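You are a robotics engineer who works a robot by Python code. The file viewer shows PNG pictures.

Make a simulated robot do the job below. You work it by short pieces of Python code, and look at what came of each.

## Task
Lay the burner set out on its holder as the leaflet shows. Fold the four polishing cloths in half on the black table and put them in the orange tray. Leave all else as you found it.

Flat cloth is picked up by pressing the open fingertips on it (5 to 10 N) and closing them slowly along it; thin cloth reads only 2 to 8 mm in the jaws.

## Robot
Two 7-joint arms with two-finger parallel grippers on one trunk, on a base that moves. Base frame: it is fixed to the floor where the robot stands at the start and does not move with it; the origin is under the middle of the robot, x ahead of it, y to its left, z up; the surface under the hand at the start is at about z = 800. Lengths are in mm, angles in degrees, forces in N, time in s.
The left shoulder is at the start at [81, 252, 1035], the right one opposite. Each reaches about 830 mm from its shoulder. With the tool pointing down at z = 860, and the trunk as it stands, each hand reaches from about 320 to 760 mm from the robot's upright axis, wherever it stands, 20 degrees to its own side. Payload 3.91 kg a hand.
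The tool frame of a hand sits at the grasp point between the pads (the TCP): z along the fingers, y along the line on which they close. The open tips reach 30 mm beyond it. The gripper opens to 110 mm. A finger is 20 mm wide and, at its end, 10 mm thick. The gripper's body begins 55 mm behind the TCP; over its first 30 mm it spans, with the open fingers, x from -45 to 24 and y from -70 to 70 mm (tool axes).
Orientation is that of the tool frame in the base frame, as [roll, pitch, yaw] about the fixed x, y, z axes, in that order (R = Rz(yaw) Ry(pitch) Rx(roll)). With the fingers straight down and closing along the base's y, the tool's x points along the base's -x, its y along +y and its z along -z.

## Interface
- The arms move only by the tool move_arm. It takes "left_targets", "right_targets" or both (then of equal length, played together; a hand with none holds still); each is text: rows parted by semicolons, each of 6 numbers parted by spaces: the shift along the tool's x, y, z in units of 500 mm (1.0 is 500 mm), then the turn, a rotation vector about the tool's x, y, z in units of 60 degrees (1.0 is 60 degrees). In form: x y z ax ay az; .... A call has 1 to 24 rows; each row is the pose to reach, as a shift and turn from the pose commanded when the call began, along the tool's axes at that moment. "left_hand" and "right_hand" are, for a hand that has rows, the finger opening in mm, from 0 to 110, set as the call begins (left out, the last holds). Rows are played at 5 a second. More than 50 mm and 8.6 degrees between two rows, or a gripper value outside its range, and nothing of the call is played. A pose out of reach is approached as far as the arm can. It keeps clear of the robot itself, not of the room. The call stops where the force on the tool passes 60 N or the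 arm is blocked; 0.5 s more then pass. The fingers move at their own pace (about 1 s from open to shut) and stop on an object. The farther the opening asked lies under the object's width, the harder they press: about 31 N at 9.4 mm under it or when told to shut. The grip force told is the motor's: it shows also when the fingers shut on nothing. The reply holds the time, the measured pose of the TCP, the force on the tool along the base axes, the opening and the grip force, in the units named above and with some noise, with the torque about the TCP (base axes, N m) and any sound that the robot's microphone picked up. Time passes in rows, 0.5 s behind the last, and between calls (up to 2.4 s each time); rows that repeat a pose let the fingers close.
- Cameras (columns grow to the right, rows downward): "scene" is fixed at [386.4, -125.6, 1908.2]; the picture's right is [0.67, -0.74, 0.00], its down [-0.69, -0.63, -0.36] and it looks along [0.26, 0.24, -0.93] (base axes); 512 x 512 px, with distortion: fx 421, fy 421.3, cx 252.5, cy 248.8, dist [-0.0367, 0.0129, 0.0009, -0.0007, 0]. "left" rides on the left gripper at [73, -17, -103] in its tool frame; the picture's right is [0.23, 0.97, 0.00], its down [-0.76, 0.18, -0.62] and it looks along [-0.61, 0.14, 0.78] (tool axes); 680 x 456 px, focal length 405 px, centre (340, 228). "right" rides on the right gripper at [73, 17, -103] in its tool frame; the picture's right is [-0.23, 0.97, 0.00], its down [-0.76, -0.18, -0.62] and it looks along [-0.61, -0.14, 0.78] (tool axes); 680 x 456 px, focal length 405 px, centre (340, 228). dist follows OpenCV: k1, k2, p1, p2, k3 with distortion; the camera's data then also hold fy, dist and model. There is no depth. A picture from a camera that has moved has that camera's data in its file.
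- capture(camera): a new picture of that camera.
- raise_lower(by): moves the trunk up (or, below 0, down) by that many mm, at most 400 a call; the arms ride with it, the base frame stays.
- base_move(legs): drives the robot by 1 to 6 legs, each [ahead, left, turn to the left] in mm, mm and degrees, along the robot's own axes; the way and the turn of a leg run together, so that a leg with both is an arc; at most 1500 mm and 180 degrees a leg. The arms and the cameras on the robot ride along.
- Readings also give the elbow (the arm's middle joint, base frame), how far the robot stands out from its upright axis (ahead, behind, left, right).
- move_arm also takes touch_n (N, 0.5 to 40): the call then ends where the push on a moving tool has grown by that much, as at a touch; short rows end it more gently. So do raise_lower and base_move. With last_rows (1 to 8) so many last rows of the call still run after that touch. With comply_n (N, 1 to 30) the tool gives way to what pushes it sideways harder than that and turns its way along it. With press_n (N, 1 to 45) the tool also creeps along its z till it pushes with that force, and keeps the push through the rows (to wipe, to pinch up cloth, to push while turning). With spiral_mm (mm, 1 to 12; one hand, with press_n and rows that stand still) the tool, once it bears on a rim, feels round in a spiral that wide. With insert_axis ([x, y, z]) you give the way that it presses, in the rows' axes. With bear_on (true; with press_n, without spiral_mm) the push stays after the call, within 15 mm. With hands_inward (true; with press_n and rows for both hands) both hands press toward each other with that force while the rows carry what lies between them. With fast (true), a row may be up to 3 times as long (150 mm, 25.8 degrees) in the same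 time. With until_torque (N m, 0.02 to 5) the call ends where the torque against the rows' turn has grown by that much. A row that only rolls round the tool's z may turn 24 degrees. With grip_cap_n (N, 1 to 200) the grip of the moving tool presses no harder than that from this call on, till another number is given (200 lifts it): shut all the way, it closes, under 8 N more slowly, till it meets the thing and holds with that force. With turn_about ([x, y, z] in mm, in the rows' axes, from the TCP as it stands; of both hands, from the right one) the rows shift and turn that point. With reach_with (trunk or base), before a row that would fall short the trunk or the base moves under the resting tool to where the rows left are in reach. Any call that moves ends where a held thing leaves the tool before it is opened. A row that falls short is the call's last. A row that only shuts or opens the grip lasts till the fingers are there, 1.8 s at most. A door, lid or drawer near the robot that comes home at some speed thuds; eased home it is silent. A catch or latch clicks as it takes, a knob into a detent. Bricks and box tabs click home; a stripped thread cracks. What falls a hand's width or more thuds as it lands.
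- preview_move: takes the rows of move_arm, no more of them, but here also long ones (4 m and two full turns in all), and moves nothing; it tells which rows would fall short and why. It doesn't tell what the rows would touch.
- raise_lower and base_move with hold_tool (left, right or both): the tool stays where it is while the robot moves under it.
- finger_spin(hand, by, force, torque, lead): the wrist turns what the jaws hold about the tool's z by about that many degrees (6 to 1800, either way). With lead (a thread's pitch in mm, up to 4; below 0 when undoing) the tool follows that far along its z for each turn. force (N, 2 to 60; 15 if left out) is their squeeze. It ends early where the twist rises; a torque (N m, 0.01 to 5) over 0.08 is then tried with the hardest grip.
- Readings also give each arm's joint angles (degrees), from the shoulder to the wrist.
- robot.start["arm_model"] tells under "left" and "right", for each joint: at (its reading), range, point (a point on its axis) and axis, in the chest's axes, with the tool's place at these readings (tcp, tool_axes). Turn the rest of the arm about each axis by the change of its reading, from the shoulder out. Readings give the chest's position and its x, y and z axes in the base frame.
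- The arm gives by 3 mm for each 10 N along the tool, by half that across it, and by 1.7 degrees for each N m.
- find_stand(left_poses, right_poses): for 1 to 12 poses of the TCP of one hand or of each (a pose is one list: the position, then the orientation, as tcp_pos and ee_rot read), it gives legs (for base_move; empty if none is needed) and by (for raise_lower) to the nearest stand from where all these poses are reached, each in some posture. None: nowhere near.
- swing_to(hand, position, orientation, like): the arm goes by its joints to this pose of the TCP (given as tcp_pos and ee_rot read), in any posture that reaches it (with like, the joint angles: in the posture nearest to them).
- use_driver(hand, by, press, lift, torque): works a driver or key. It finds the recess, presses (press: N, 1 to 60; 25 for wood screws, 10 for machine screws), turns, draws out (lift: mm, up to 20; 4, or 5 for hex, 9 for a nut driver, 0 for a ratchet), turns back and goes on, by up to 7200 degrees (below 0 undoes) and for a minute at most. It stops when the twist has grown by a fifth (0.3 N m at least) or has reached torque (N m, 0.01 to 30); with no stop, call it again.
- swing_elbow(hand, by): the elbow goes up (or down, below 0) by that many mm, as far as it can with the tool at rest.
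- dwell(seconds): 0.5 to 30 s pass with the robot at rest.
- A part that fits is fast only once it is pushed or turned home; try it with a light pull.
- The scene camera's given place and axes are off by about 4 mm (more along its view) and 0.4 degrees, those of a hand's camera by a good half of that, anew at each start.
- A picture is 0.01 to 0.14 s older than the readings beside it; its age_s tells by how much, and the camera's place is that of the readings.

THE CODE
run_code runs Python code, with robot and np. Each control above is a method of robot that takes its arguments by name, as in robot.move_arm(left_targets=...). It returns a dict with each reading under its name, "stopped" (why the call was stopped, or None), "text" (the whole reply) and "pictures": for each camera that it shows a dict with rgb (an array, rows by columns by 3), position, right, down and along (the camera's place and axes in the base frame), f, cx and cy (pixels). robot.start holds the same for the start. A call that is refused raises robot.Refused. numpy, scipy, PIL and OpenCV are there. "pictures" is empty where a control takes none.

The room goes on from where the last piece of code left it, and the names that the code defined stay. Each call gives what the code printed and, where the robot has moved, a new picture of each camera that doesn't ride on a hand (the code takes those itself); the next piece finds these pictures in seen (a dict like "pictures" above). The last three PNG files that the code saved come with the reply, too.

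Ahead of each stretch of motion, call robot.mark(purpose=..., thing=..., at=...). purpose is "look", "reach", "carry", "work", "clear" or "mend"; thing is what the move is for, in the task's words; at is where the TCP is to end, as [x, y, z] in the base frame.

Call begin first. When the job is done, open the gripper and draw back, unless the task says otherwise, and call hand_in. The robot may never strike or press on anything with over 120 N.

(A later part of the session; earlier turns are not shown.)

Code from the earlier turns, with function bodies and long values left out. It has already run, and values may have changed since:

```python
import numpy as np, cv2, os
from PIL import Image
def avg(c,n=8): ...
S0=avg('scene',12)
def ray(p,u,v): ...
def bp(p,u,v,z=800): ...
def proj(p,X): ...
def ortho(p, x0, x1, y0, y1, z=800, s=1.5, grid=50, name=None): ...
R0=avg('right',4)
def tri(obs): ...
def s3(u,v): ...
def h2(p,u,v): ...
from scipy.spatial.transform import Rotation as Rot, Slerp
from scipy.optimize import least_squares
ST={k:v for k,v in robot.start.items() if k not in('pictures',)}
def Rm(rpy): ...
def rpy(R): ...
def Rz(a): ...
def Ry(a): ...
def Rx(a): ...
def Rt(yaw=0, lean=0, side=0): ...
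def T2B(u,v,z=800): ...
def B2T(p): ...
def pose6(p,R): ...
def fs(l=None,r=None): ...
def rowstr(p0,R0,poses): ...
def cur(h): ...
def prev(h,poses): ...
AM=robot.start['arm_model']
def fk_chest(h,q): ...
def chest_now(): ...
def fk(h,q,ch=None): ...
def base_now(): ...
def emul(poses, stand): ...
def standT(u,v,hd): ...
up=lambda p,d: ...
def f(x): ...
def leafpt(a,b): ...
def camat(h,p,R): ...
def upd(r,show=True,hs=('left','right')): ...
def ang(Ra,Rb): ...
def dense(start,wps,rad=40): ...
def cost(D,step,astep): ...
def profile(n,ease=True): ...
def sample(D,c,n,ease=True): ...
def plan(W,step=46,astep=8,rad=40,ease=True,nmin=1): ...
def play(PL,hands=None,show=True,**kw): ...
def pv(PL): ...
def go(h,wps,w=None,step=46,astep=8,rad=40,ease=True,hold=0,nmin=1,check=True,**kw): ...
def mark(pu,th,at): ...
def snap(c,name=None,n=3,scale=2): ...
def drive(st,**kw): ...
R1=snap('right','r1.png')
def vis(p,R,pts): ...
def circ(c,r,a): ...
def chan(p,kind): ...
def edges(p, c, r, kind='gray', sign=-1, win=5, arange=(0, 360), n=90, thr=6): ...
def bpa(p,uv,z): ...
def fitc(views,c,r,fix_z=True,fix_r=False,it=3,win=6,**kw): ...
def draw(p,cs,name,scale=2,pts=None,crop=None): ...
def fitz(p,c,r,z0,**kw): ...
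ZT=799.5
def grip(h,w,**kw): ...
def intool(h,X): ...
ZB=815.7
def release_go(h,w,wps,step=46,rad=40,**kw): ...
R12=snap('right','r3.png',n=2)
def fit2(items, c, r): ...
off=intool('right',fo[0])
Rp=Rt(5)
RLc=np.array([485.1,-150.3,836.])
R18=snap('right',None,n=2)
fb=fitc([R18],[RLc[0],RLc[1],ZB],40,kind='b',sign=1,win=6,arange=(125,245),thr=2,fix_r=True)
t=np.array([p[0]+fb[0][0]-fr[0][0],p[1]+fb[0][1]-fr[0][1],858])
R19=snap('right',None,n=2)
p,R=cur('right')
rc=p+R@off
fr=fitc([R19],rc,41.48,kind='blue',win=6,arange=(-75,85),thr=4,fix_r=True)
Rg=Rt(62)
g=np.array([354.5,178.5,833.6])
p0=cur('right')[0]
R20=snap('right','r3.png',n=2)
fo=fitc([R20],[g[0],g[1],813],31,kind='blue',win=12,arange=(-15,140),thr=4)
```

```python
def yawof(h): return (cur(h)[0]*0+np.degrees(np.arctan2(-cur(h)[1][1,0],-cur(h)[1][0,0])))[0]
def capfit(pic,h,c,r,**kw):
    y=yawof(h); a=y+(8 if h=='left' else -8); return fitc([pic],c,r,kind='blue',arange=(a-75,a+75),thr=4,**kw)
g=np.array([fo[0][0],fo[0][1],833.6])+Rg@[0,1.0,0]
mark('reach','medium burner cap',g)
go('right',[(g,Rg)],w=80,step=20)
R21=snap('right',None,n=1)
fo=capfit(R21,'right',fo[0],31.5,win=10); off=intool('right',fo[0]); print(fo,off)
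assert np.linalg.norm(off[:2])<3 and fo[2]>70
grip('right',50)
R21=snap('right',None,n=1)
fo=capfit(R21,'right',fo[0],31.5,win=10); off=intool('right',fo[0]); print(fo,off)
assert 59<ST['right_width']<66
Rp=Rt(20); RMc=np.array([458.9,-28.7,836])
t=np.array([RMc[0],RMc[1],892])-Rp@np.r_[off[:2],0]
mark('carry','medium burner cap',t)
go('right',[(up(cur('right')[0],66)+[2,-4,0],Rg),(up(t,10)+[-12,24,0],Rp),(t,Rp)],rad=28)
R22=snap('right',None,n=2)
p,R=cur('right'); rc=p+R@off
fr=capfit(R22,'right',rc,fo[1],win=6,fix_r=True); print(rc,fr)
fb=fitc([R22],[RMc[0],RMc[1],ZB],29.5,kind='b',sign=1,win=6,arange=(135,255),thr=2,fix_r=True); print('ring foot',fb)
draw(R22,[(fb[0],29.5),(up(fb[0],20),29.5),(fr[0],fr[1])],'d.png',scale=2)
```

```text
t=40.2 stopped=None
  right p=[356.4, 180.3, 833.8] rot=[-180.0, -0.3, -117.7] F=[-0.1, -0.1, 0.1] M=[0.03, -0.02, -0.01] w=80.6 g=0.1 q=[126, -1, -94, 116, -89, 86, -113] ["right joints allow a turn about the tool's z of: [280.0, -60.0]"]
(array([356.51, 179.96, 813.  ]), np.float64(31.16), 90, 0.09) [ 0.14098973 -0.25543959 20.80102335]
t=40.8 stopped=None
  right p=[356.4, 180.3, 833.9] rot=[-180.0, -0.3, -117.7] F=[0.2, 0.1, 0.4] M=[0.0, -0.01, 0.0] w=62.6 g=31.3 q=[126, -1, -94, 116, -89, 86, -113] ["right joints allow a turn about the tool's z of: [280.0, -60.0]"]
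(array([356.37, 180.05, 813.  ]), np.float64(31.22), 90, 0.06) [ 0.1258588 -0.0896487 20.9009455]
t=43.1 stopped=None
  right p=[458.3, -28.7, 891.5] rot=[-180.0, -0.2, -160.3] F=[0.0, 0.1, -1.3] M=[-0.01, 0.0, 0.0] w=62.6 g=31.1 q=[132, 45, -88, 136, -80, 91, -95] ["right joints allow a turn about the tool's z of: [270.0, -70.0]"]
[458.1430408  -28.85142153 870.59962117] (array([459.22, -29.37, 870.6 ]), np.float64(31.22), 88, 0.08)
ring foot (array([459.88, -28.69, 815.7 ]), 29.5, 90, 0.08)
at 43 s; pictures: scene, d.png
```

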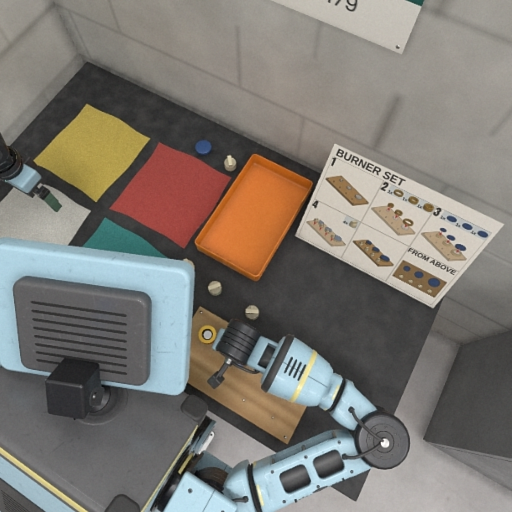

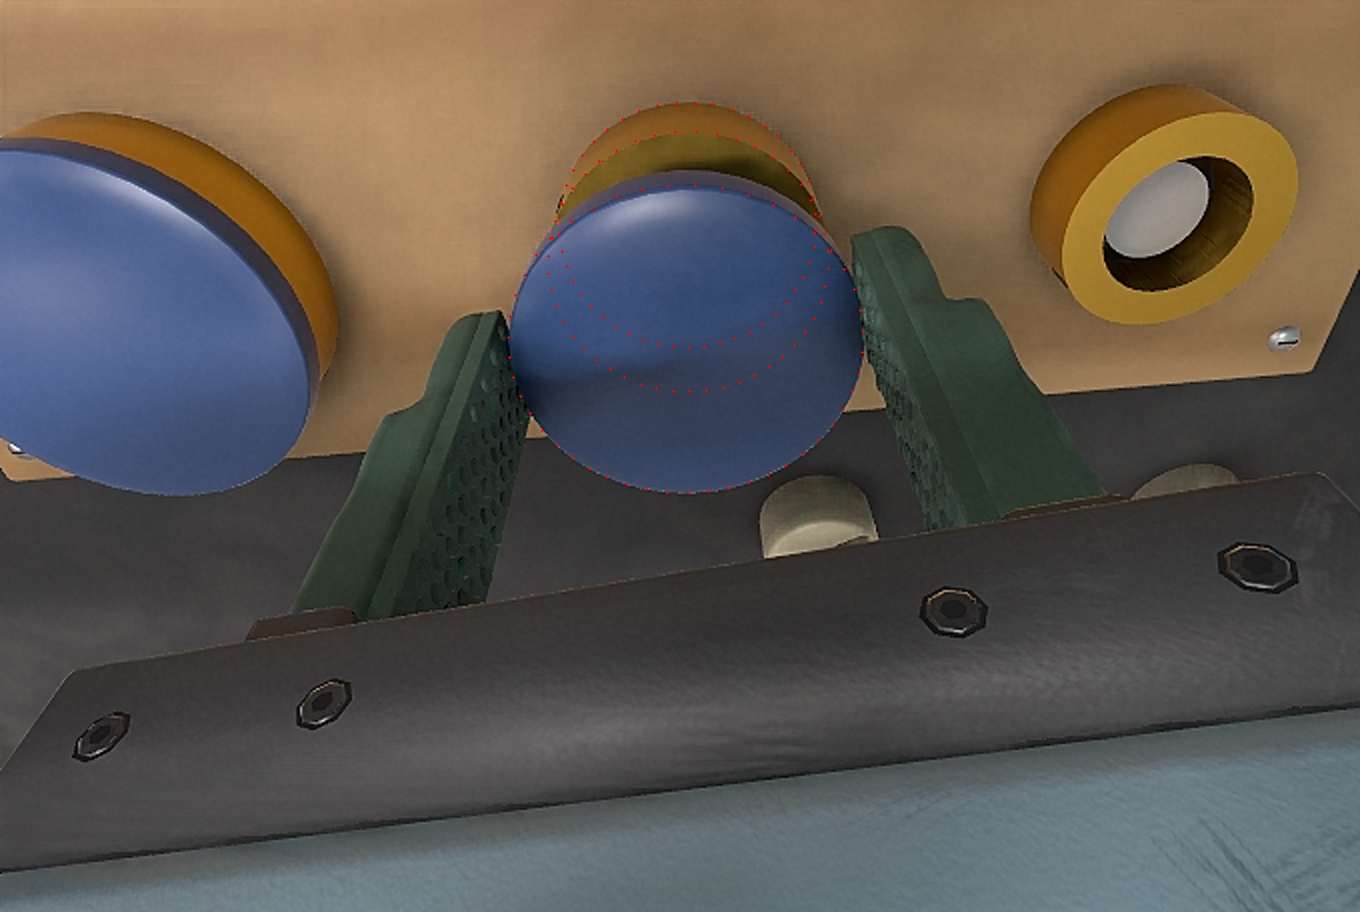

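```python
t=np.array([p[0]+fb[0][0]-fr[0][0],p[1]+fb[0][1]-fr[0][1],858])
mark('carry','medium burner cap',up(t,6))
go('right',[(up(t,22),Rp),(t,Rp)],step=7,rad=4,touch_n=5,ease=False)
R23=snap('right','r3.png',n=2)
print('small ring',fitc([R22],[438,70,836],22.4,kind='gold',thr=8,win=6,arange=(-90,60)))
S4=snap('scene',n=8)
_=ortho(S4,740,920,330,560,834,6,name='o.png',grid=20)
```

```text
t=45.0 stopped=stopped in row 5 (right hand): the force on the tool changed by as much as was asked; the commanded pose now lies on the row's line, as far along as the tool got
  right p=[458.8, -27.7, 865.6] rot=[179.9, 0.4, -159.8] F=[0.0, 0.1, 0.5] M=[-0.02, -0.06, 0.0] w=62.6 g=31.2 q=[129, 45, -90, 137, -86, 90, -95] ["right joints allow a turn about the tool's z of: [270.0, -70.0]", "stopped in row 5 (right hand): the force on the tool changed by as much as was asked; the commanded pose now lies on the row's line, as far along as the tool got"]
small ring (array([438.06,  68.27, 836.  ]), np.float64(22.05), 90, 0.01)
at 45 s; pictures: scene, r3.png, o.png
```

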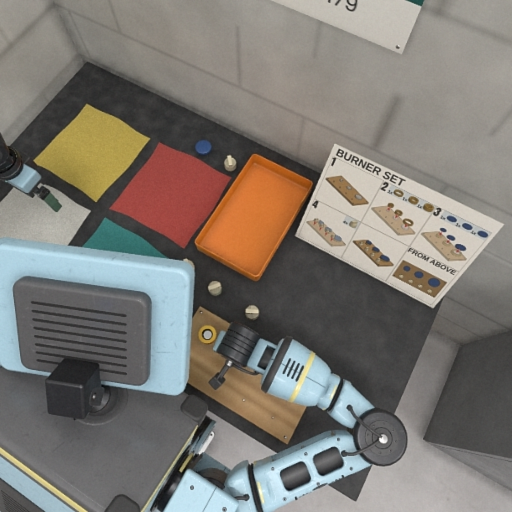

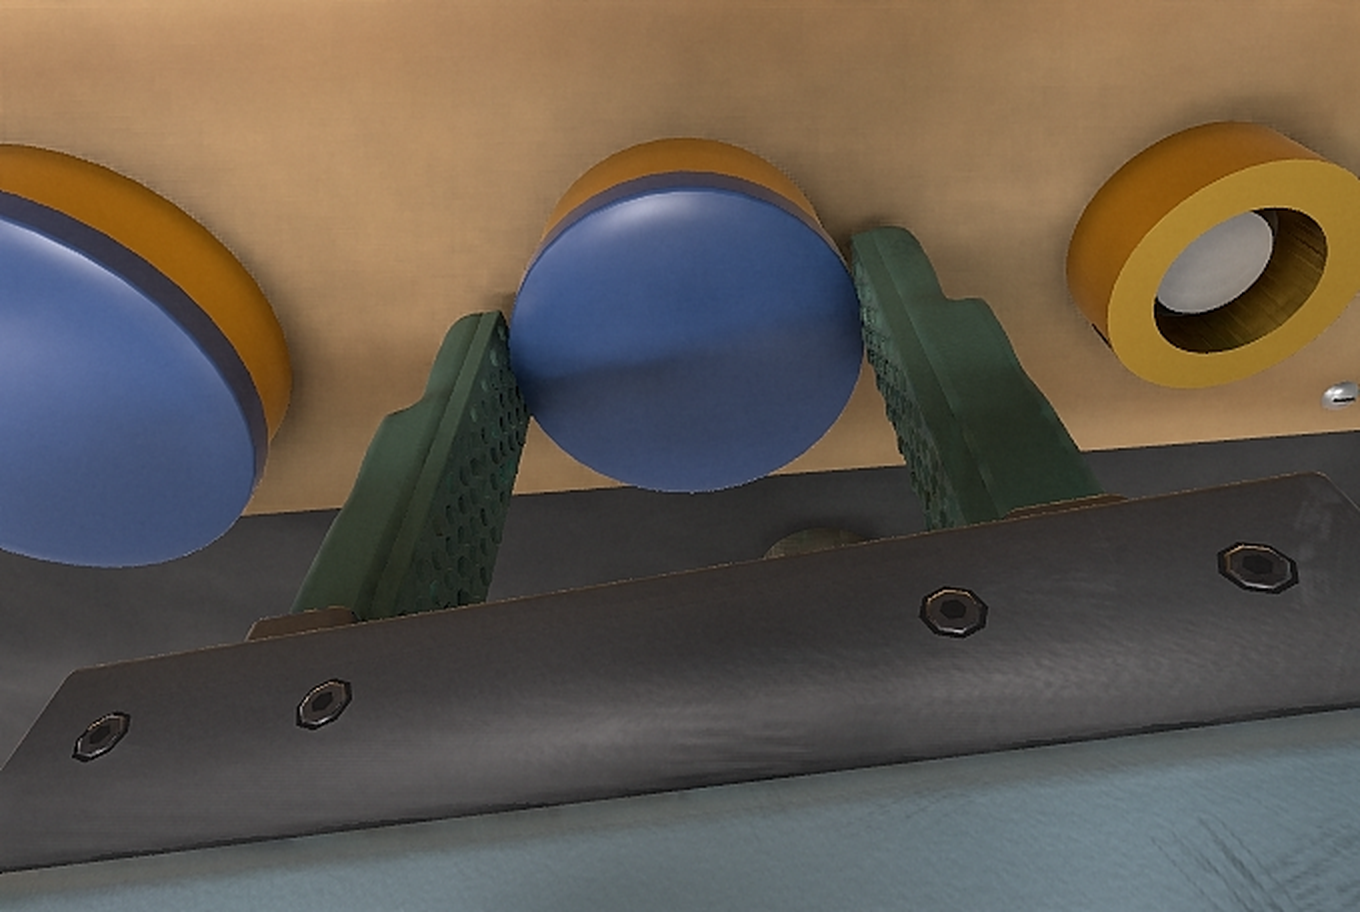

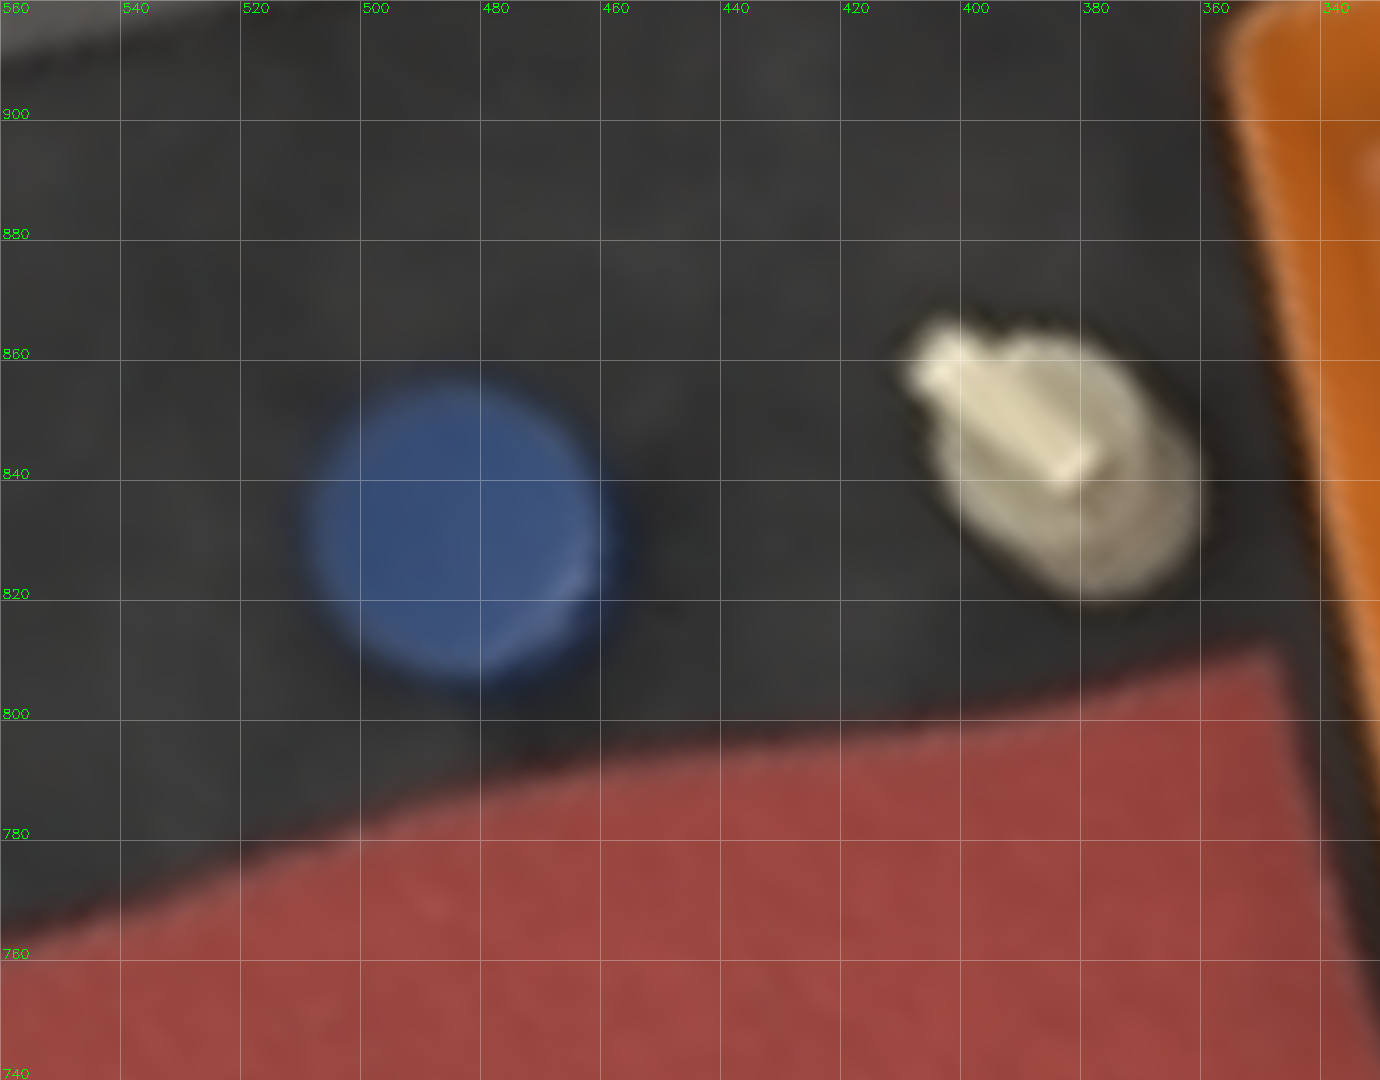

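```python
def chest_at(stand):
    b=base_now(); c,C=chest_now(); Rr=Rz(stand[2]-b[2])
    return Rr@(c-[b[0],b[1],0])+[stand[0],stand[1],0], Rr@C
def ik(h,p,R,q0,ch=None,elb=1100):
    rg=np.array(AM[h]['range']); ch=ch or chest_now()
    def f(q):
        pp,RR,pts=fk(h,q,ch)
        return np.r_[pp-p,3*Rot.from_matrix(RR.T@R).as_rotvec(degrees=True),0.01*(pts[3][2]-elb),0.002*(q-q0)]
    s=least_squares(f,np.clip(q0,rg[:,0]+2,rg[:,1]-2),bounds=(rg[:,0]+1,rg[:,1]-1))
    return s.x,np.linalg.norm(s.fun[:6]),fk(h,s.x,ch)[2]
KN={'A':([560.5,24,834],-46),'B':([541,144,834],-22),'C':([527,241,834],57),'D':([849,378,834],49)}
PIN=[np.array([349+17.3*i,50-78.5*i,826]) for i in range(4)]
PIN=[np.array([369.8-17.3*(1-i)-2.5,-16.5+78.6*(1-i)-11,826]) for i in range(4)]
print(np.round(PIN))
for st in [(150,230,-38),(160,250,-42),(170,230,-35),(140,200,-35)]:
    S=standT(*st); ch=chest_at(S); print(st,np.round(S))
    for seed in ([130,30,90,100,85,-88,100],[130,30,90,100,-95,88,-80]):
        q=np.array(seed,float); out=[]
        for p,y in [([838,482,834],0),([438,69,865],-40),([849,378,850],49),(PIN[0]+[0,0,40],12.5)]:
            q,e,pts=ik('left',np.array(p,float),Rt(y),q,ch); out.append((q.round().astype(int).tolist(),round(e,1)))
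        print('  ',out)
    print('  ',prev('right',emul([(up(KN['A'][0],15),Rt(-46)),(up(PIN[3],40),Rt(12.5)),(up(KN['B'][0],15),Rt(-22)),(up(PIN[2],40),Rt(12.5)),(up(KN['C'][0],15),Rt(57)),(up(PIN[1],40),Rt(12.5))],S))[:260])
```

```text
[[ 350.   51.  826.]
 [ 367.  -28.  826.]
 [ 385. -106.  826.]
 [ 402. -185.  826.]]
(150, 230, -38) [ 97. 257. -26.]
   [([138, -1, 114, 70, 68, 73, 143], np.float64(0.0)), ([162, -22, 146, 125, 81, 91, 85], np.float64(264.3)), ([137, -16, 110, 86, 90, 72, 171], np.float64(65.9)), ([163, -22, 146, 143, 82, 93, 119], np.float64(306.2))]
   [([138, -1, 114, 70, -112, -73, -37], np.float64(0.0)), ([162, -22, 146, 125, -99, -91, -95], np.float64(264.3)), ([138, -10, 115, 65, -112, -77, 25], np.float64(0.0)), ([164, -22, 146, 143, -98, -93, -61], np.float64(306.2))]
   every row is in reach
(160, 250, -42) [102. 279. -30.]
   [([138, -2, 111, 77, 71, 74, 140], np.float64(0.0)), ([120, -22, 146, 3, 55, 114, 171], np.float64(218.4)), ([137, -15, 108, 89, 90, 73, 171], np.float64(62.4)), ([164, -22, 146, 143, 83, 93, 123], np.float64(305.5))]
   [([138, -2, 111, 77, -109, -74, -40], np.float64(0.0)), ([120, -22, 146, 3, -124, -114, 14], np.float64(207.8)), ([138, -10, 112, 71, -109, -77, 23], np.float64(0.0)), ([164, -22, 146, 143, -97, -93, -57], np.float64(305.5))]
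   right hand would fall short: row 5 (row 5: the arm would meet the robot's body; short by 12.0 mm and 1.0 degrees; another posture of the arm reaches the last pose; with reach_with the robot looks for a place from which the rows are in reach)
(170, 230, -35) [116. 261. -22.]
   [([138, -7, 114, 73, 70, 74, 142], np.float64(0.0)), ([166, -22, 146, 143, 87, 91, 63], np.float64(289.7)), ([138, -21, 112, 88, 90, 71, 171], np.float64(66.4)), ([161, -22, 146, 143, 81, 95, 115], np.float64(330.5))]
   [([138, -7, 114, 74, -110, -74, -38], np.float64(0.0)), ([166, -22, 146, 143, -93, -91, -117], np.float64(289.7)), ([138, -16, 115, 67, -111, -77, 25], np.float64(0.0)), ([113, -22, 146, 3, -109, -114, 61], np.float64(297.7))]
   every row is in reach
(140, 200, -35) [ 93. 226. -22.]
   [([138, 1, 117, 64, 65, 73, 145], np.float64(0.0)), ([167, -22, 146, 138, 85, 88, 69], np.float64(256.1)), ([136, -16, 108, 82, 90, 73, 171], np.float64(65.2)), ([164, -22, 146, 143, 81, 92, 117], np.float64(294.9))]
   [([138, 1, 117, 64, -115, -73, -35], np.float64(0.0)), ([167, -22, 146, 138, -95, -88, -111], np.float64(256.1)), ([138, -8, 117, 60, -115, -76, 26], np.float64(0.0)), ([164, -22, 146, 143, -99, -92, -63], np.float64(295.0))]
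   right hand would fall short: row 5 (row 5: the arm would meet the robot's body; short by 16.0 mm and 2.0 degrees; another posture of the arm reaches the last pose; with reach_with the robot looks for a place from which the rows are in reach)
at 45 s; pictures: scene
```

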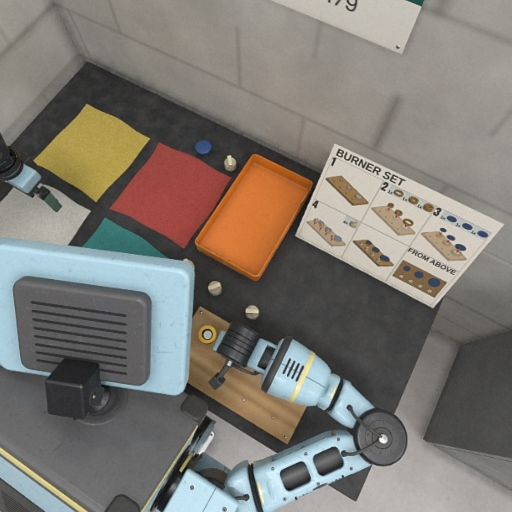

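```python
for st in [(150,230,-38),(140,240,-35)]:
    S=standT(*st); ch=chest_at(S); print(st,np.round(S))
    for seed in ([130,30,-90,100,-85,88,-100],[130,30,-90,100,95,-88,80]):
        q=np.array(seed,float); out=[]
        for p,y in [([838,482,900],0),([838,482,834],0),([438,69,865],-40),([849,378,850],49),(PIN[0]+[0,0,40],12.5),(PIN[1]+[0,0,40],12.5),(up(KN['C'][0],15),57)]:
            q,e,pts=ik('left',np.array(p,float),Rt(y),q,ch); print('   ',q.round().astype(int).tolist(),round(e,1),pts[3].round())
        print()
print(ST['left_tcp_pos'],ST['left_joint angles'],ST['left_elbow'])
```

```text
(150, 230, -38) [ 97. 257. -26.]
    [148, 59, -119, 69, -76, 87, -148] 0.0 [ 561.  618. 1099.]
    [149, 57, -135, 70, -69, 74, -150] 0.0 [ 567.  608. 1099.]
    [136, 10, -98, 111, -80, 81, -95] 0.0 [ 587.  335. 1101.]
    [143, 45, -126, 65, -68, 77, -93] 0.0 [ 594.  542. 1099.]
    [136, -1, -95, 113, -81, 81, -29] 0.0 [ 557.  275. 1100.]
    [137, -10, -97, 93, -78, 81, -41] 0.0 [ 526.  233. 1100.]
    [141, 45, -108, 131, -84, 78, -14] 0.0 [ 596.  535. 1100.]

    [148, 59, -119, 69, 104, -87, 32] 0.0 [ 561.  618. 1099.]
    [149, 57, -135, 70, 111, -74, 30] 0.0 [ 567.  608. 1099.]
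    [136, 10, -98, 111, 100, -81, 85] 0.0 [ 587.  335. 1101.]
    [143, 45, -126, 65, 112, -77, 87] 0.0 [ 594.  542. 1099.]
    [136, -1, -95, 113, 99, -81, 151] 0.0 [ 557.  275. 1100.]
    [137, -10, -97, 93, 102, -81, 139] 0.0 [ 526.  233. 1100.]
    [141, 45, -108, 131, 96, -78, 166] 0.0 [ 596.  535. 1100.]

(140, 240, -35) [ 85. 265. -22.]
    [144, 51, -117, 61, -74, 87, -151] 0.0 [ 555.  605. 1099.]
    [145, 48, -134, 62, -64, 73, -153] 0.0 [ 560.  593. 1099.]
    [136, 6, -98, 105, -80, 80, -100] 0.0 [ 563.  347. 1101.]
    [141, 35, -129, 54, -61, 76, -98] 0.0 [ 581.  520. 1099.]
    [136, -4, -95, 108, -80, 81, -34] 0.0 [ 536.  293. 1100.]
    [137, -14, -97, 87, -77, 80, -46] 0.0 [ 501.  247. 1100.]
    [140, 40, -107, 125, -83, 78, -18] 0.0 [ 577.  539. 1100.]

    [144, 51, -117, 61, 106, -87, 29] 0.0 [ 555.  605. 1099.]
    [145, 48, -134, 62, 116, -73, 27] 0.0 [ 560.  593. 1099.]
    [136, 6, -98, 105, 100, -80, 80] 0.0 [ 563.  348. 1101.]
    [141, 35, -129, 54, 119, -76, 82] 0.0 [ 581.  520. 1099.]
    [136, -4, -95, 108, 100, -81, 146] 0.0 [ 536.  293. 1100.]
    [137, -14, -97, 87, 103, -80, 134] 0.0 [ 501.  247. 1100.]
    [140, 40, -107, 125, 97, -78, 162] 0.0 [ 577.  539. 1100.]

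[385.8, 561.3, 1052.5] [23.7, 114.2, 30.1, 106.3, 118.9, -100.1, 27.4] [90.0, 613.9, 1176.2]
at 45 s; pictures: none, as the robot has not moved
```

```python
Rg=Rt(-46); g=np.array([560.5,24,852.])
p0=cur('right')[0]
mark('reach','knob',up(g,36))
release_go('right',76,[(up(p0,38),Rp),(up(g,50)+[-14,-7,0],Rt(-40)),(up(g,36),Rg)],rad=22)
R24=snap('right',None,n=3)
draw(R24,[([560.5,24,799.5],18),([560.5,24,819.5],18)],'d.png',scale=8,crop=(270,50,430,180))
draw(R12,[([541,144,799.5],18),([541,144,819.5],18)],'c.png',scale=8,crop=(30,100,170,220))
```

```text
t=48.0 stopped=None
  right p=[560.3, 23.9, 887.6] rot=[-179.7, 0.1, 134.1] F=[-0.2, 0.1, 0.2] M=[-0.01, -0.03, 0.0] w=75.6 g=0.1 q=[133, 35, -92, 112, -82, 90, -45] ["right joints allow a turn about the tool's z of: [220.0, -120.0]"]
at 48 s; pictures: scene, d.png, c.png
```

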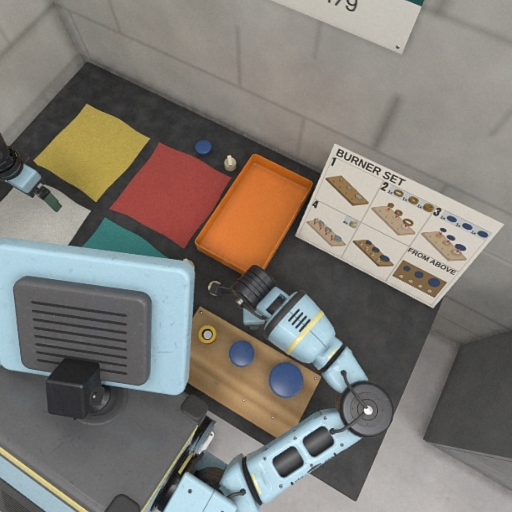

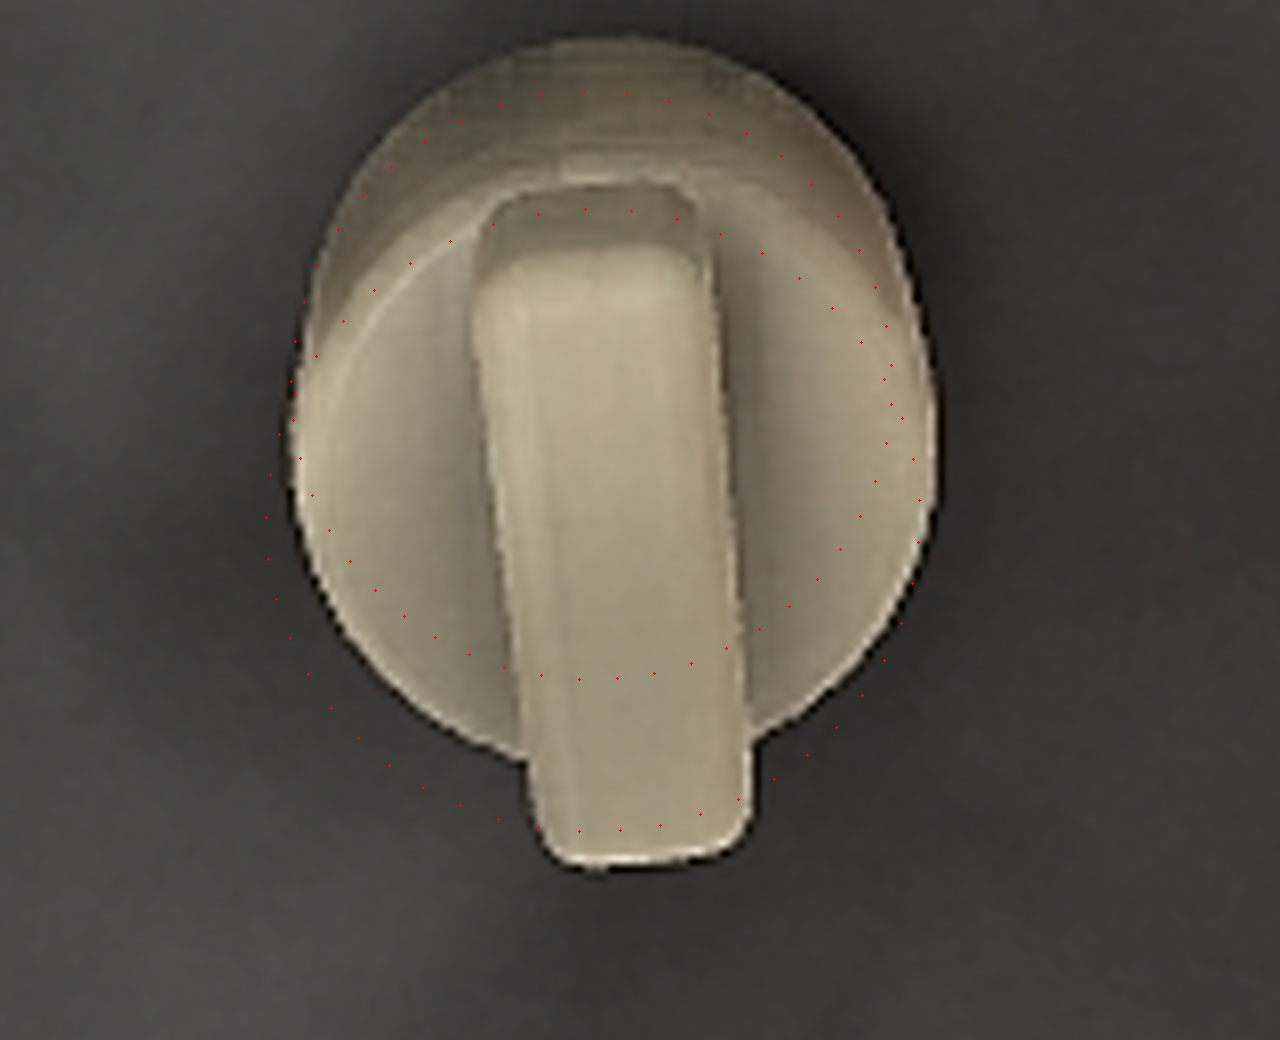

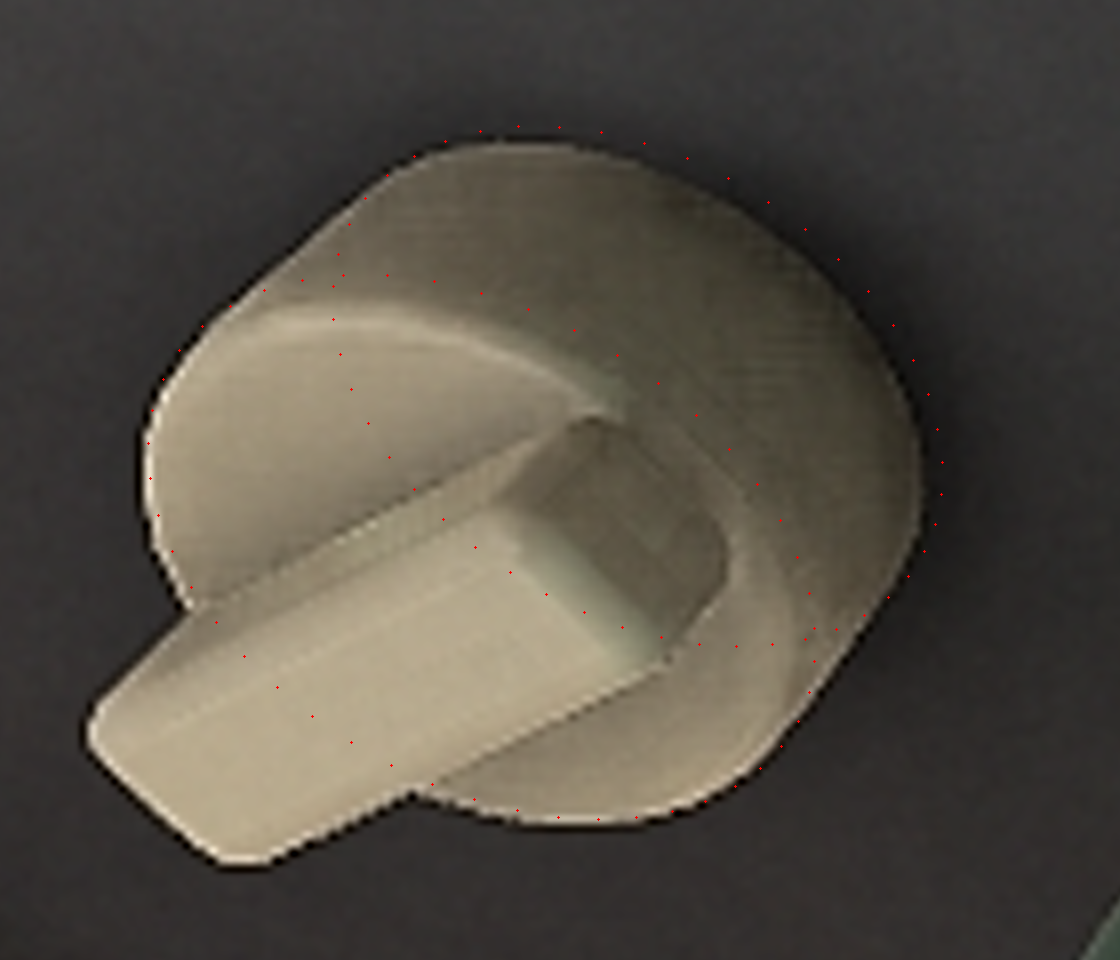

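```python
def knob_sdf(X,c,yaw,sh):
    r,h1,L,W,h2=sh; Q=(X-c)@Rz(yaw)
    rd=1.2
    d=np.stack([np.hypot(Q[...,0],Q[...,1])-r+rd,abs(Q[...,2]-h1/2)-h1/2+rd],-1)
    a=np.linalg.norm(np.maximum(d,0),axis=-1)+np.minimum(d.max(-1),0)-rd
    rd=2.0
    d=np.stack([abs(Q[...,0])-L/2+rd,abs(Q[...,1])-W/2+rd,abs(Q[...,2]-h2/2)-h2/2+rd],-1)
    b=np.linalg.norm(np.maximum(d,0),axis=-1)+np.minimum(d.max(-1),0)-rd
    return np.minimum(a,b)
def knob_outline(p,c,up_=4):
    im=p['rgb'].astype(np.float32); uv=proj(p,[up(c,15)])[0]; dist=np.linalg.norm(up(c,15)-p['position']); hw=int(38*405/dist)
    x0,y0=max(int(uv[0])-hw,0),max(int(uv[1])-hw,0); cr=im[y0:int(uv[1])+hw,x0:int(uv[0])+hw]
    cr=cv2.resize(cv2.GaussianBlur(cr,(0,0),.8),None,fx=up_,fy=up_,interpolation=cv2.INTER_CUBIC)
    r,g,b=cr[...,0],cr[...,1],cr[...,2]
    m=(((r+g)/2-b)/(r+g+b+20)>0.028)&(g>0.78*r)&(g<1.12*r)|((g>125)&(g>0.8*r)&(g<1.1*r))
    m=cv2.morphologyEx(m.astype(np.uint8),cv2.MORPH_OPEN,np.ones((5,5),np.uint8))
    cs,_=cv2.findContours(m,cv2.RETR_EXTERNAL,cv2.CHAIN_APPROX_NONE)
    ctr=((uv-[x0,y0])*up_); cs=[k for k in cs if cv2.pointPolygonTest(k,(float(ctr[0]),float(ctr[1])),False)>=0] or cs
    k=max(cs,key=cv2.contourArea)[:,0,:].astype(float); k=k[::max(1,len(k)//120)]
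    k=(k+.5)/up_-.5+[x0,y0]
    return k[(k[:,0]>2)&(k[:,1]>2)&(k[:,0]<677)]
def raysd(p,uv,c,yaw,sh):
    D=np.array([ray(p,u,v)[1] for u,v in uv]); o=np.array(p['position']); t0=D@(up(c,17)-o)
    X=o+D[:,None,:]*(t0[:,None]+np.arange(-28,28,.4))[...,None]
    return knob_sdf(X,c,yaw,sh).min(1)
views=[(R24,[558,27,ZT],-46),(R12,[541,144,ZT],-22),(R12,[527,241,ZT],57),(R0,[558,24,ZT],-46),(R0,[541,142,ZT],-22),(R1,[558,24,ZT],-46)]
OL=[knob_outline(p,np.array(c,float)) for p,c,y in views]
def f(x):
    return np.concatenate([raysd(p,o,np.r_[x[5+3*i:7+3*i],ZT],x[7+3*i],x[:5]) for i,((p,c,y),o) in enumerate(zip(views,OL))])
s=least_squares(f,np.r_[[17.5,20,30,12,35],np.concatenate([[c[0],c[1],y] for p,c,y in views])],loss='cauchy',f_scale=.4)
print(s.x[:5].round(2),s.x[5:].reshape(-1,3).round(1),np.median(abs(s.fun)))
SH=s.x[:5]
im=cv2.resize(R24['rgb'],None,fx=6,fy=6,interpolation=cv2.INTER_CUBIC)
for u,v in OL[0]: cv2.circle(im,(int((u+.5)*6),int((v+.5)*6)),2,(255,0,0),-1)
Image.fromarray(im[250:1100,1600:2600]).save('d.png')
```

```text
[18.7  20.81 34.82 13.07 34.28] [[560.   27.4 -52.5]
 [542.3 143.8 -25. ]
 [534.  240.7  58.5]
 [559.3  24.5 -51.3]
 [542.  142.4 -23.2]
 [559.2  25.  -53.8]] 0.15728043860832086
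at 48 s; pictures: d.png
```

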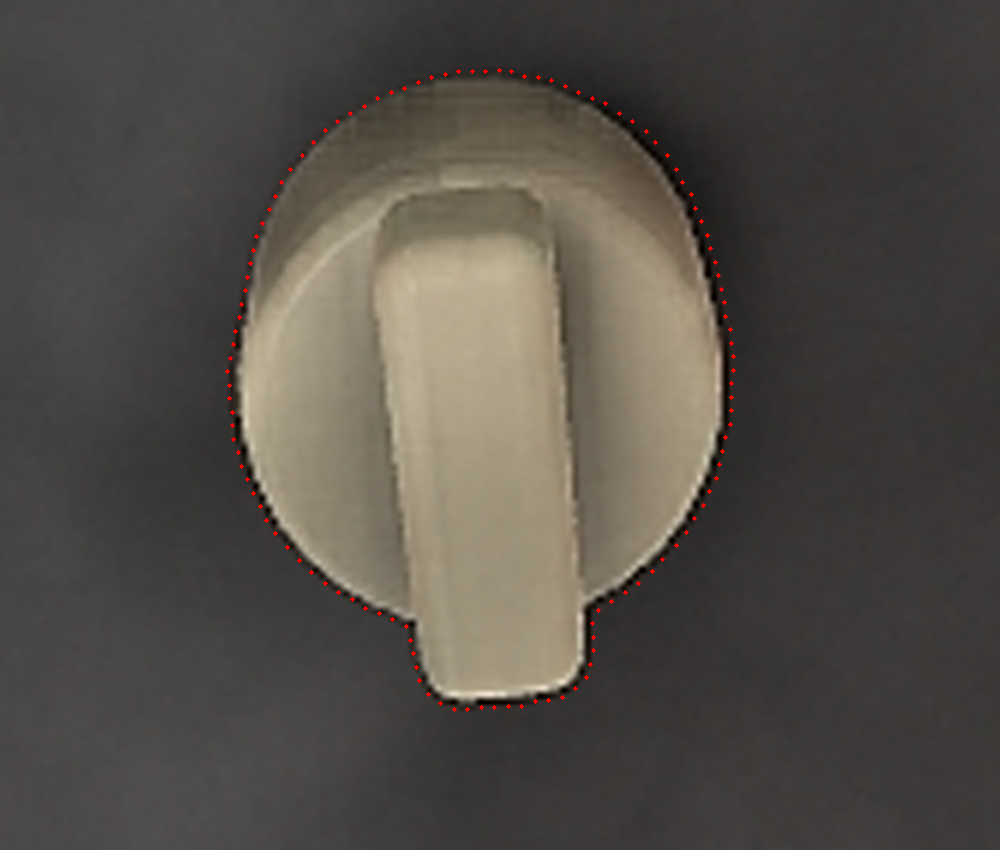

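```python
def knobfit(p,c,yaw,z=None,free_z=False):
    c=np.array([c[0],c[1],ZT if z is None else z],float); o=knob_outline(p,c)
    s=least_squares(lambda x:raysd(p,o,np.r_[x[:2],c[2]],x[2],SH),[c[0],c[1],yaw],loss='cauchy',f_scale=.4)
    return np.r_[s.x[:2],c[2]].round(2),round(s.x[2],1),round(float(np.median(abs(s.fun))),2)
Rg=Rt(-52.5); g=np.array([560,27.3,851.5])+Rg@[0,0.8,0]
mark('reach','knob',g)
go('right',[(up(g,18),Rg),(g,Rg)],w=30,step=18,rad=6)
R25=snap('right','r3.png',n=1)
k=knobfit(R25,[560,27.3],-52.5); print(k,intool('right',k[0]))
```

```text
t=49.2 stopped=None
  right p=[560.7, 27.2, 851.8] rot=[179.8, -0.3, 127.5] F=[-0.2, 0.0, 0.4] M=[0.01, -0.03, 0.01] w=30.1 g=0.2 q=[129, 35, -94, 113, -87, 87, -38] ["right joints allow a turn about the tool's z of: [210.0, -130.0]"]
(array([560.68,  28.07, 799.5 ]), np.float64(-55.2), 0.52) [ 0.4285421   0.33118084 52.30443548]
at 49 s; pictures: scene, r3.png
```

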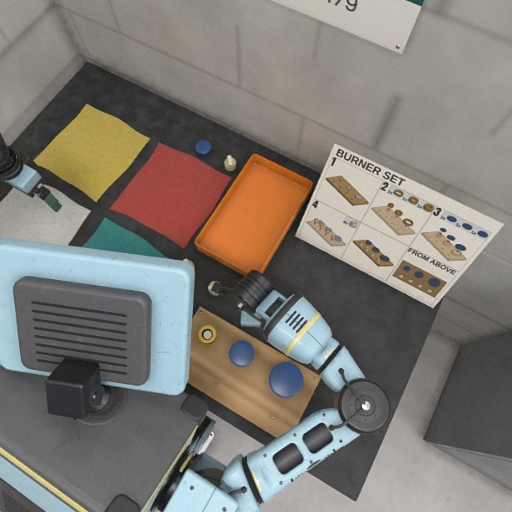

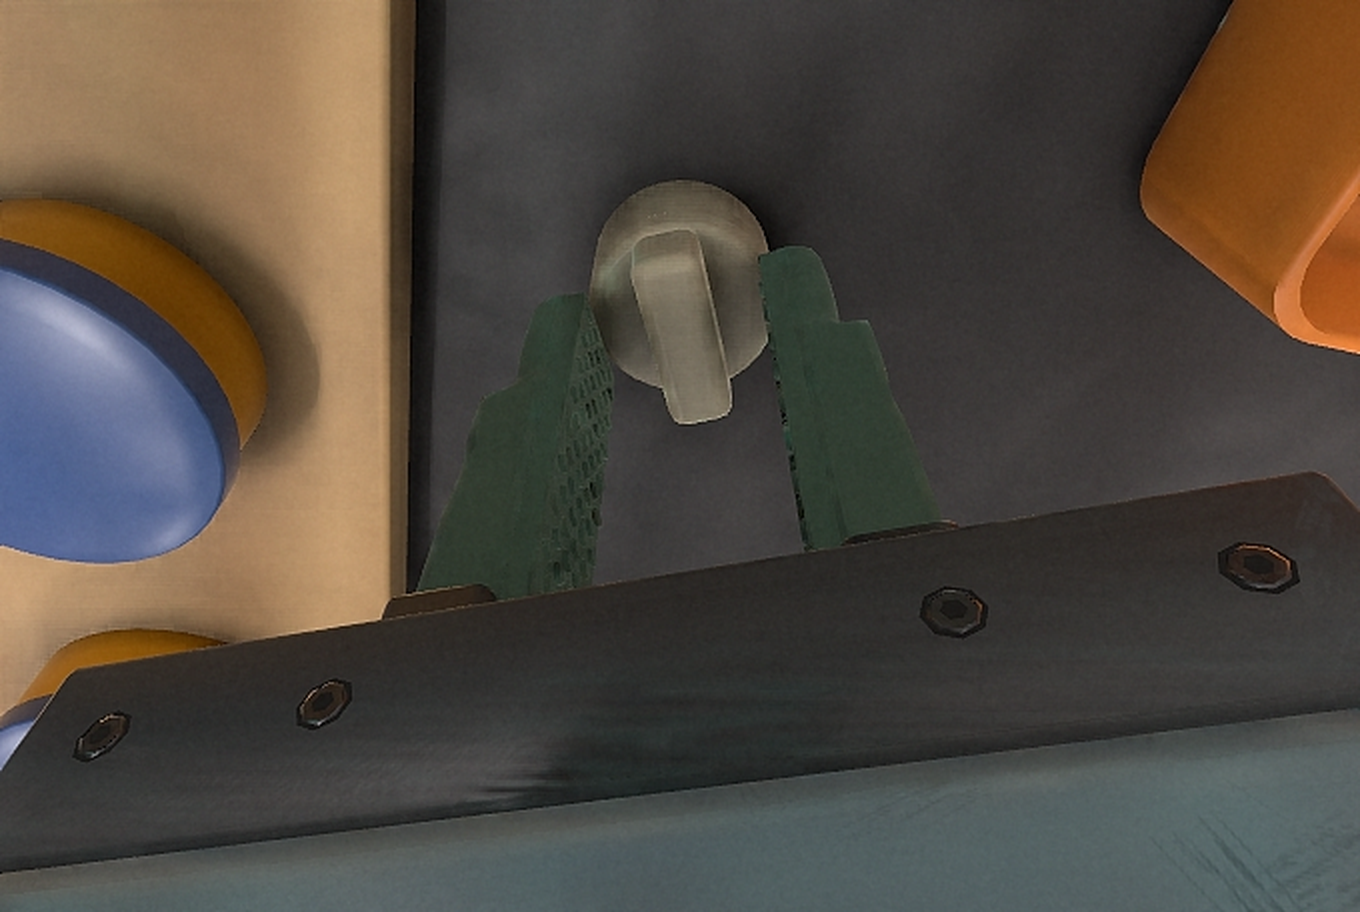

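```python
grip('right',0)
R26=snap('right',None,n=2)
def knobheld(pic,h,name=None):
    p,R=cur(h); y=yawof(h); c=p+R@[0,-.5,52.2]; a=y+(12 if h=='left' else -12)
    foot=fitc([pic],c,18,kind='gray',sign=-1,win=8,arange=(a+180-65,a+180+65),thr=1.5,fix_r=True)
    if name: draw(pic,[(foot[0],18),(up(foot[0],20),18)],name,scale=6,crop=(260,70,430,230))
    return foot
kf=knobheld(R26,'right','d.png'); offA=intool('right',kf[0]); print(kf,offA)
KN={'A':([560,27.3,834],-52.5),'B':([542.3,143.8,834],-25),'C':([534,240.7,834],58.5),'D':([849,378,834],49)}
for st in [(128,205,-38),(128,225,-38),(132,215,-35),(120,215,-42)]:
    S=standT(*st); ch=chest_at(S); q=np.array([148,59,-119,69,104,-87,32.]); out=[]
    for p,y in [([838,482,834],0),([438,69,865],-40),([849,378,850],49),(PIN[0]+[0,0,40],12.5)]:
        q,e,pts=ik('left',np.array(p,float),Rt(y),q,ch); out.append((q.round().astype(int).tolist(),float(round(e,1))))
    print(st,out)
    print('  ',prev('right',emul([(up(PIN[3],100),Rt(12.5)),(up(PIN[3],40),Rt(12.5)),(up(KN['B'][0],15),Rt(-25)),(up(PIN[2],40),Rt(12.5)),(up(KN['C'][0],15),Rt(58.5)),(up(PIN[1],40),Rt(12.5))],S))[:200])
```

```text
t=50.0 stopped=None
  right p=[560.7, 27.3, 851.7] rot=[179.8, -0.4, 127.5] F=[-0.3, 0.1, 0.2] M=[0.01, -0.05, 0.01] w=10.8 g=31.5 q=[129, 35, -94, 113, -87, 87, -38] ["right joints allow a turn about the tool's z of: [210.0, -130.0]"]
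(array([560.11,  27.26, 799.5 ]), 18, 90, 0.07) [-3.69946574e-02 -6.74641471e-01  5.21989769e+01]
(128, 205, -38) [([149, 56, -138, 63, 116, -73, 23], 0.0), ([137, 16, -98, 116, 99, -81, 84], 0.0), ([144, 45, -129, 59, 115, -77, 81], 0.0), ([136, 4, -95, 118, 99, -81, 151], 0.0)]
   right hand would fall short: row 5 (row 5: the arm would meet the robot's body; short by 44.0 mm and 5.0 degrees; another posture of the arm reaches the last pose; with reach_with the robot looks for 
(128, 225, -38) [([148, 53, -137, 62, 116, -73, 24], 0.0), ([137, 13, -98, 111, 100, -81, 82], 0.0), ([143, 42, -130, 56, 117, -76, 81], 0.0), ([136, 2, -95, 114, 99, -81, 148], 0.0)]
   right hand would fall short: row 5 (row 5: the arm would meet the robot's body; short by 28.0 mm and 3.0 degrees; another posture of the arm reaches the last pose; with reach_with the robot looks for 
(132, 215, -35) [([146, 50, -136, 60, 118, -73, 23], 0.0), ([136, 11, -98, 111, 100, -81, 81], 0.0), ([142, 38, -130, 54, 119, -76, 80], 0.0), ([136, 0, -95, 114, 99, -81, 148], 0.0)]
   right hand would fall short: row 5 (row 5: the arm would meet the robot's body; short by 12.0 mm and 1.0 degrees; another posture of the arm reaches the last pose; with reach_with the robot looks for 
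(120, 215, -42) [([153, 60, -142, 64, 115, -74, 23], 0.0), ([137, 20, -99, 117, 99, -81, 84], 0.0), ([146, 50, -131, 61, 114, -77, 81], 0.0), ([136, 9, -96, 120, 99, -81, 152], 0.0)]
   right hand would fall short: row 5, 6 (row 5: the arm would meet the robot's body; short by 69.0 mm and 9.0 degrees; another posture of the arm reaches the last pose; with reach_with the robot looks f
at 50 s; pictures: scene, d.png
```

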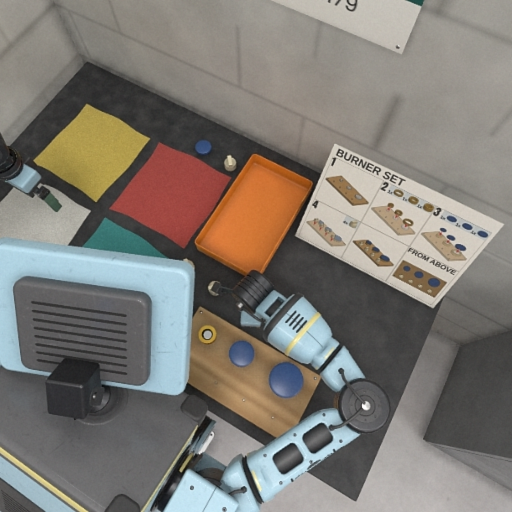

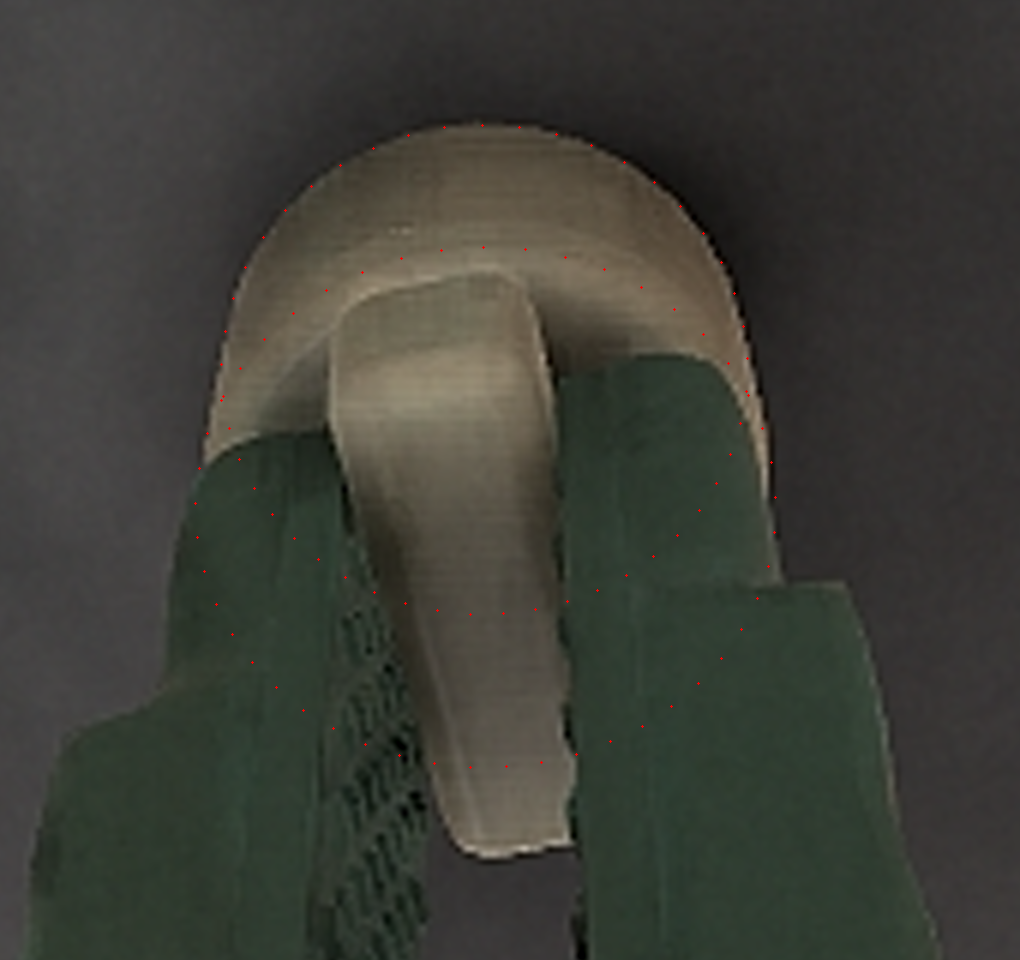

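```python
def drive(st,**kw):
    b=base_now(); th=st[2]-b[2]; d=Rz(-b[2])@[st[0]-b[0],st[1]-b[1],0]
    d=Rz(-th/2)@d/np.sinc(np.radians(th/2)/np.pi)
    r=upd(robot.base_move(legs=[[float(d[0]),float(d[1]),float(th)]],**kw)); print('base',base_now(),B2T(base_now()[:2]),'chest',ST['chest position'],'out',ST['stands out']); return r
st2=standT(130,218,-36)
hov=np.array([PIN[3][0]-8,PIN[3][1]-2,928])
(pw,Rw),=emul([(hov,Rt(12.5))],st2); print(pw,rpy(Rw))
mark('carry','knob',hov)
go('right',[(up(cur('right')[0],50),Rg),(pw,Rw)],rad=30)
drive(st2)
R27=snap('right','r3.png',n=3)
L1=snap('left','l3.png',n=2)
```

```text
[ 582.54304155 -113.43027619  928.        ] [-180.     0.  -131.5]
t=53.3 stopped=None
  right p=[582.2, -113.2, 928.8] rot=[-180.0, -0.1, -131.7] F=[0.0, 0.0, -0.3] M=[0.0, 0.0, 0.0] w=10.8 g=30.8 q=[132, 57, -85, 117, -80, 99, -155] ["right joints allow a turn about the tool's z of: [330.0, -10.0]"]
t=55.8 stopped=None
  left p=[630.7, 477.4, 1053.0] rot=[-179.8, -0.3, 156.4] F=[-0.1, 0.3, -0.7] M=[-0.05, -0.01, 0.0] w=110.0 g=0.1 q=[24, 114, 30, 106, 119, -100, 27]
  right p=[394.1, -183.8, 928.6] rot=[-180.0, -0.2, -167.8] F=[0.1, 0.1, 0.0] M=[0.0, 0.0, 0.0] w=10.8 g=30.7 q=[132, 57, -85, 117, -80, 99, -155] 
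base [ 79.2 239.9 -23.7] [129.2 217.1   0. ] chest [139.8, 217.7, 1044.4] out [510.0, 320.0, 630.0, 580.0]
at 56 s; pictures: scene, r3.png, l3.png
```

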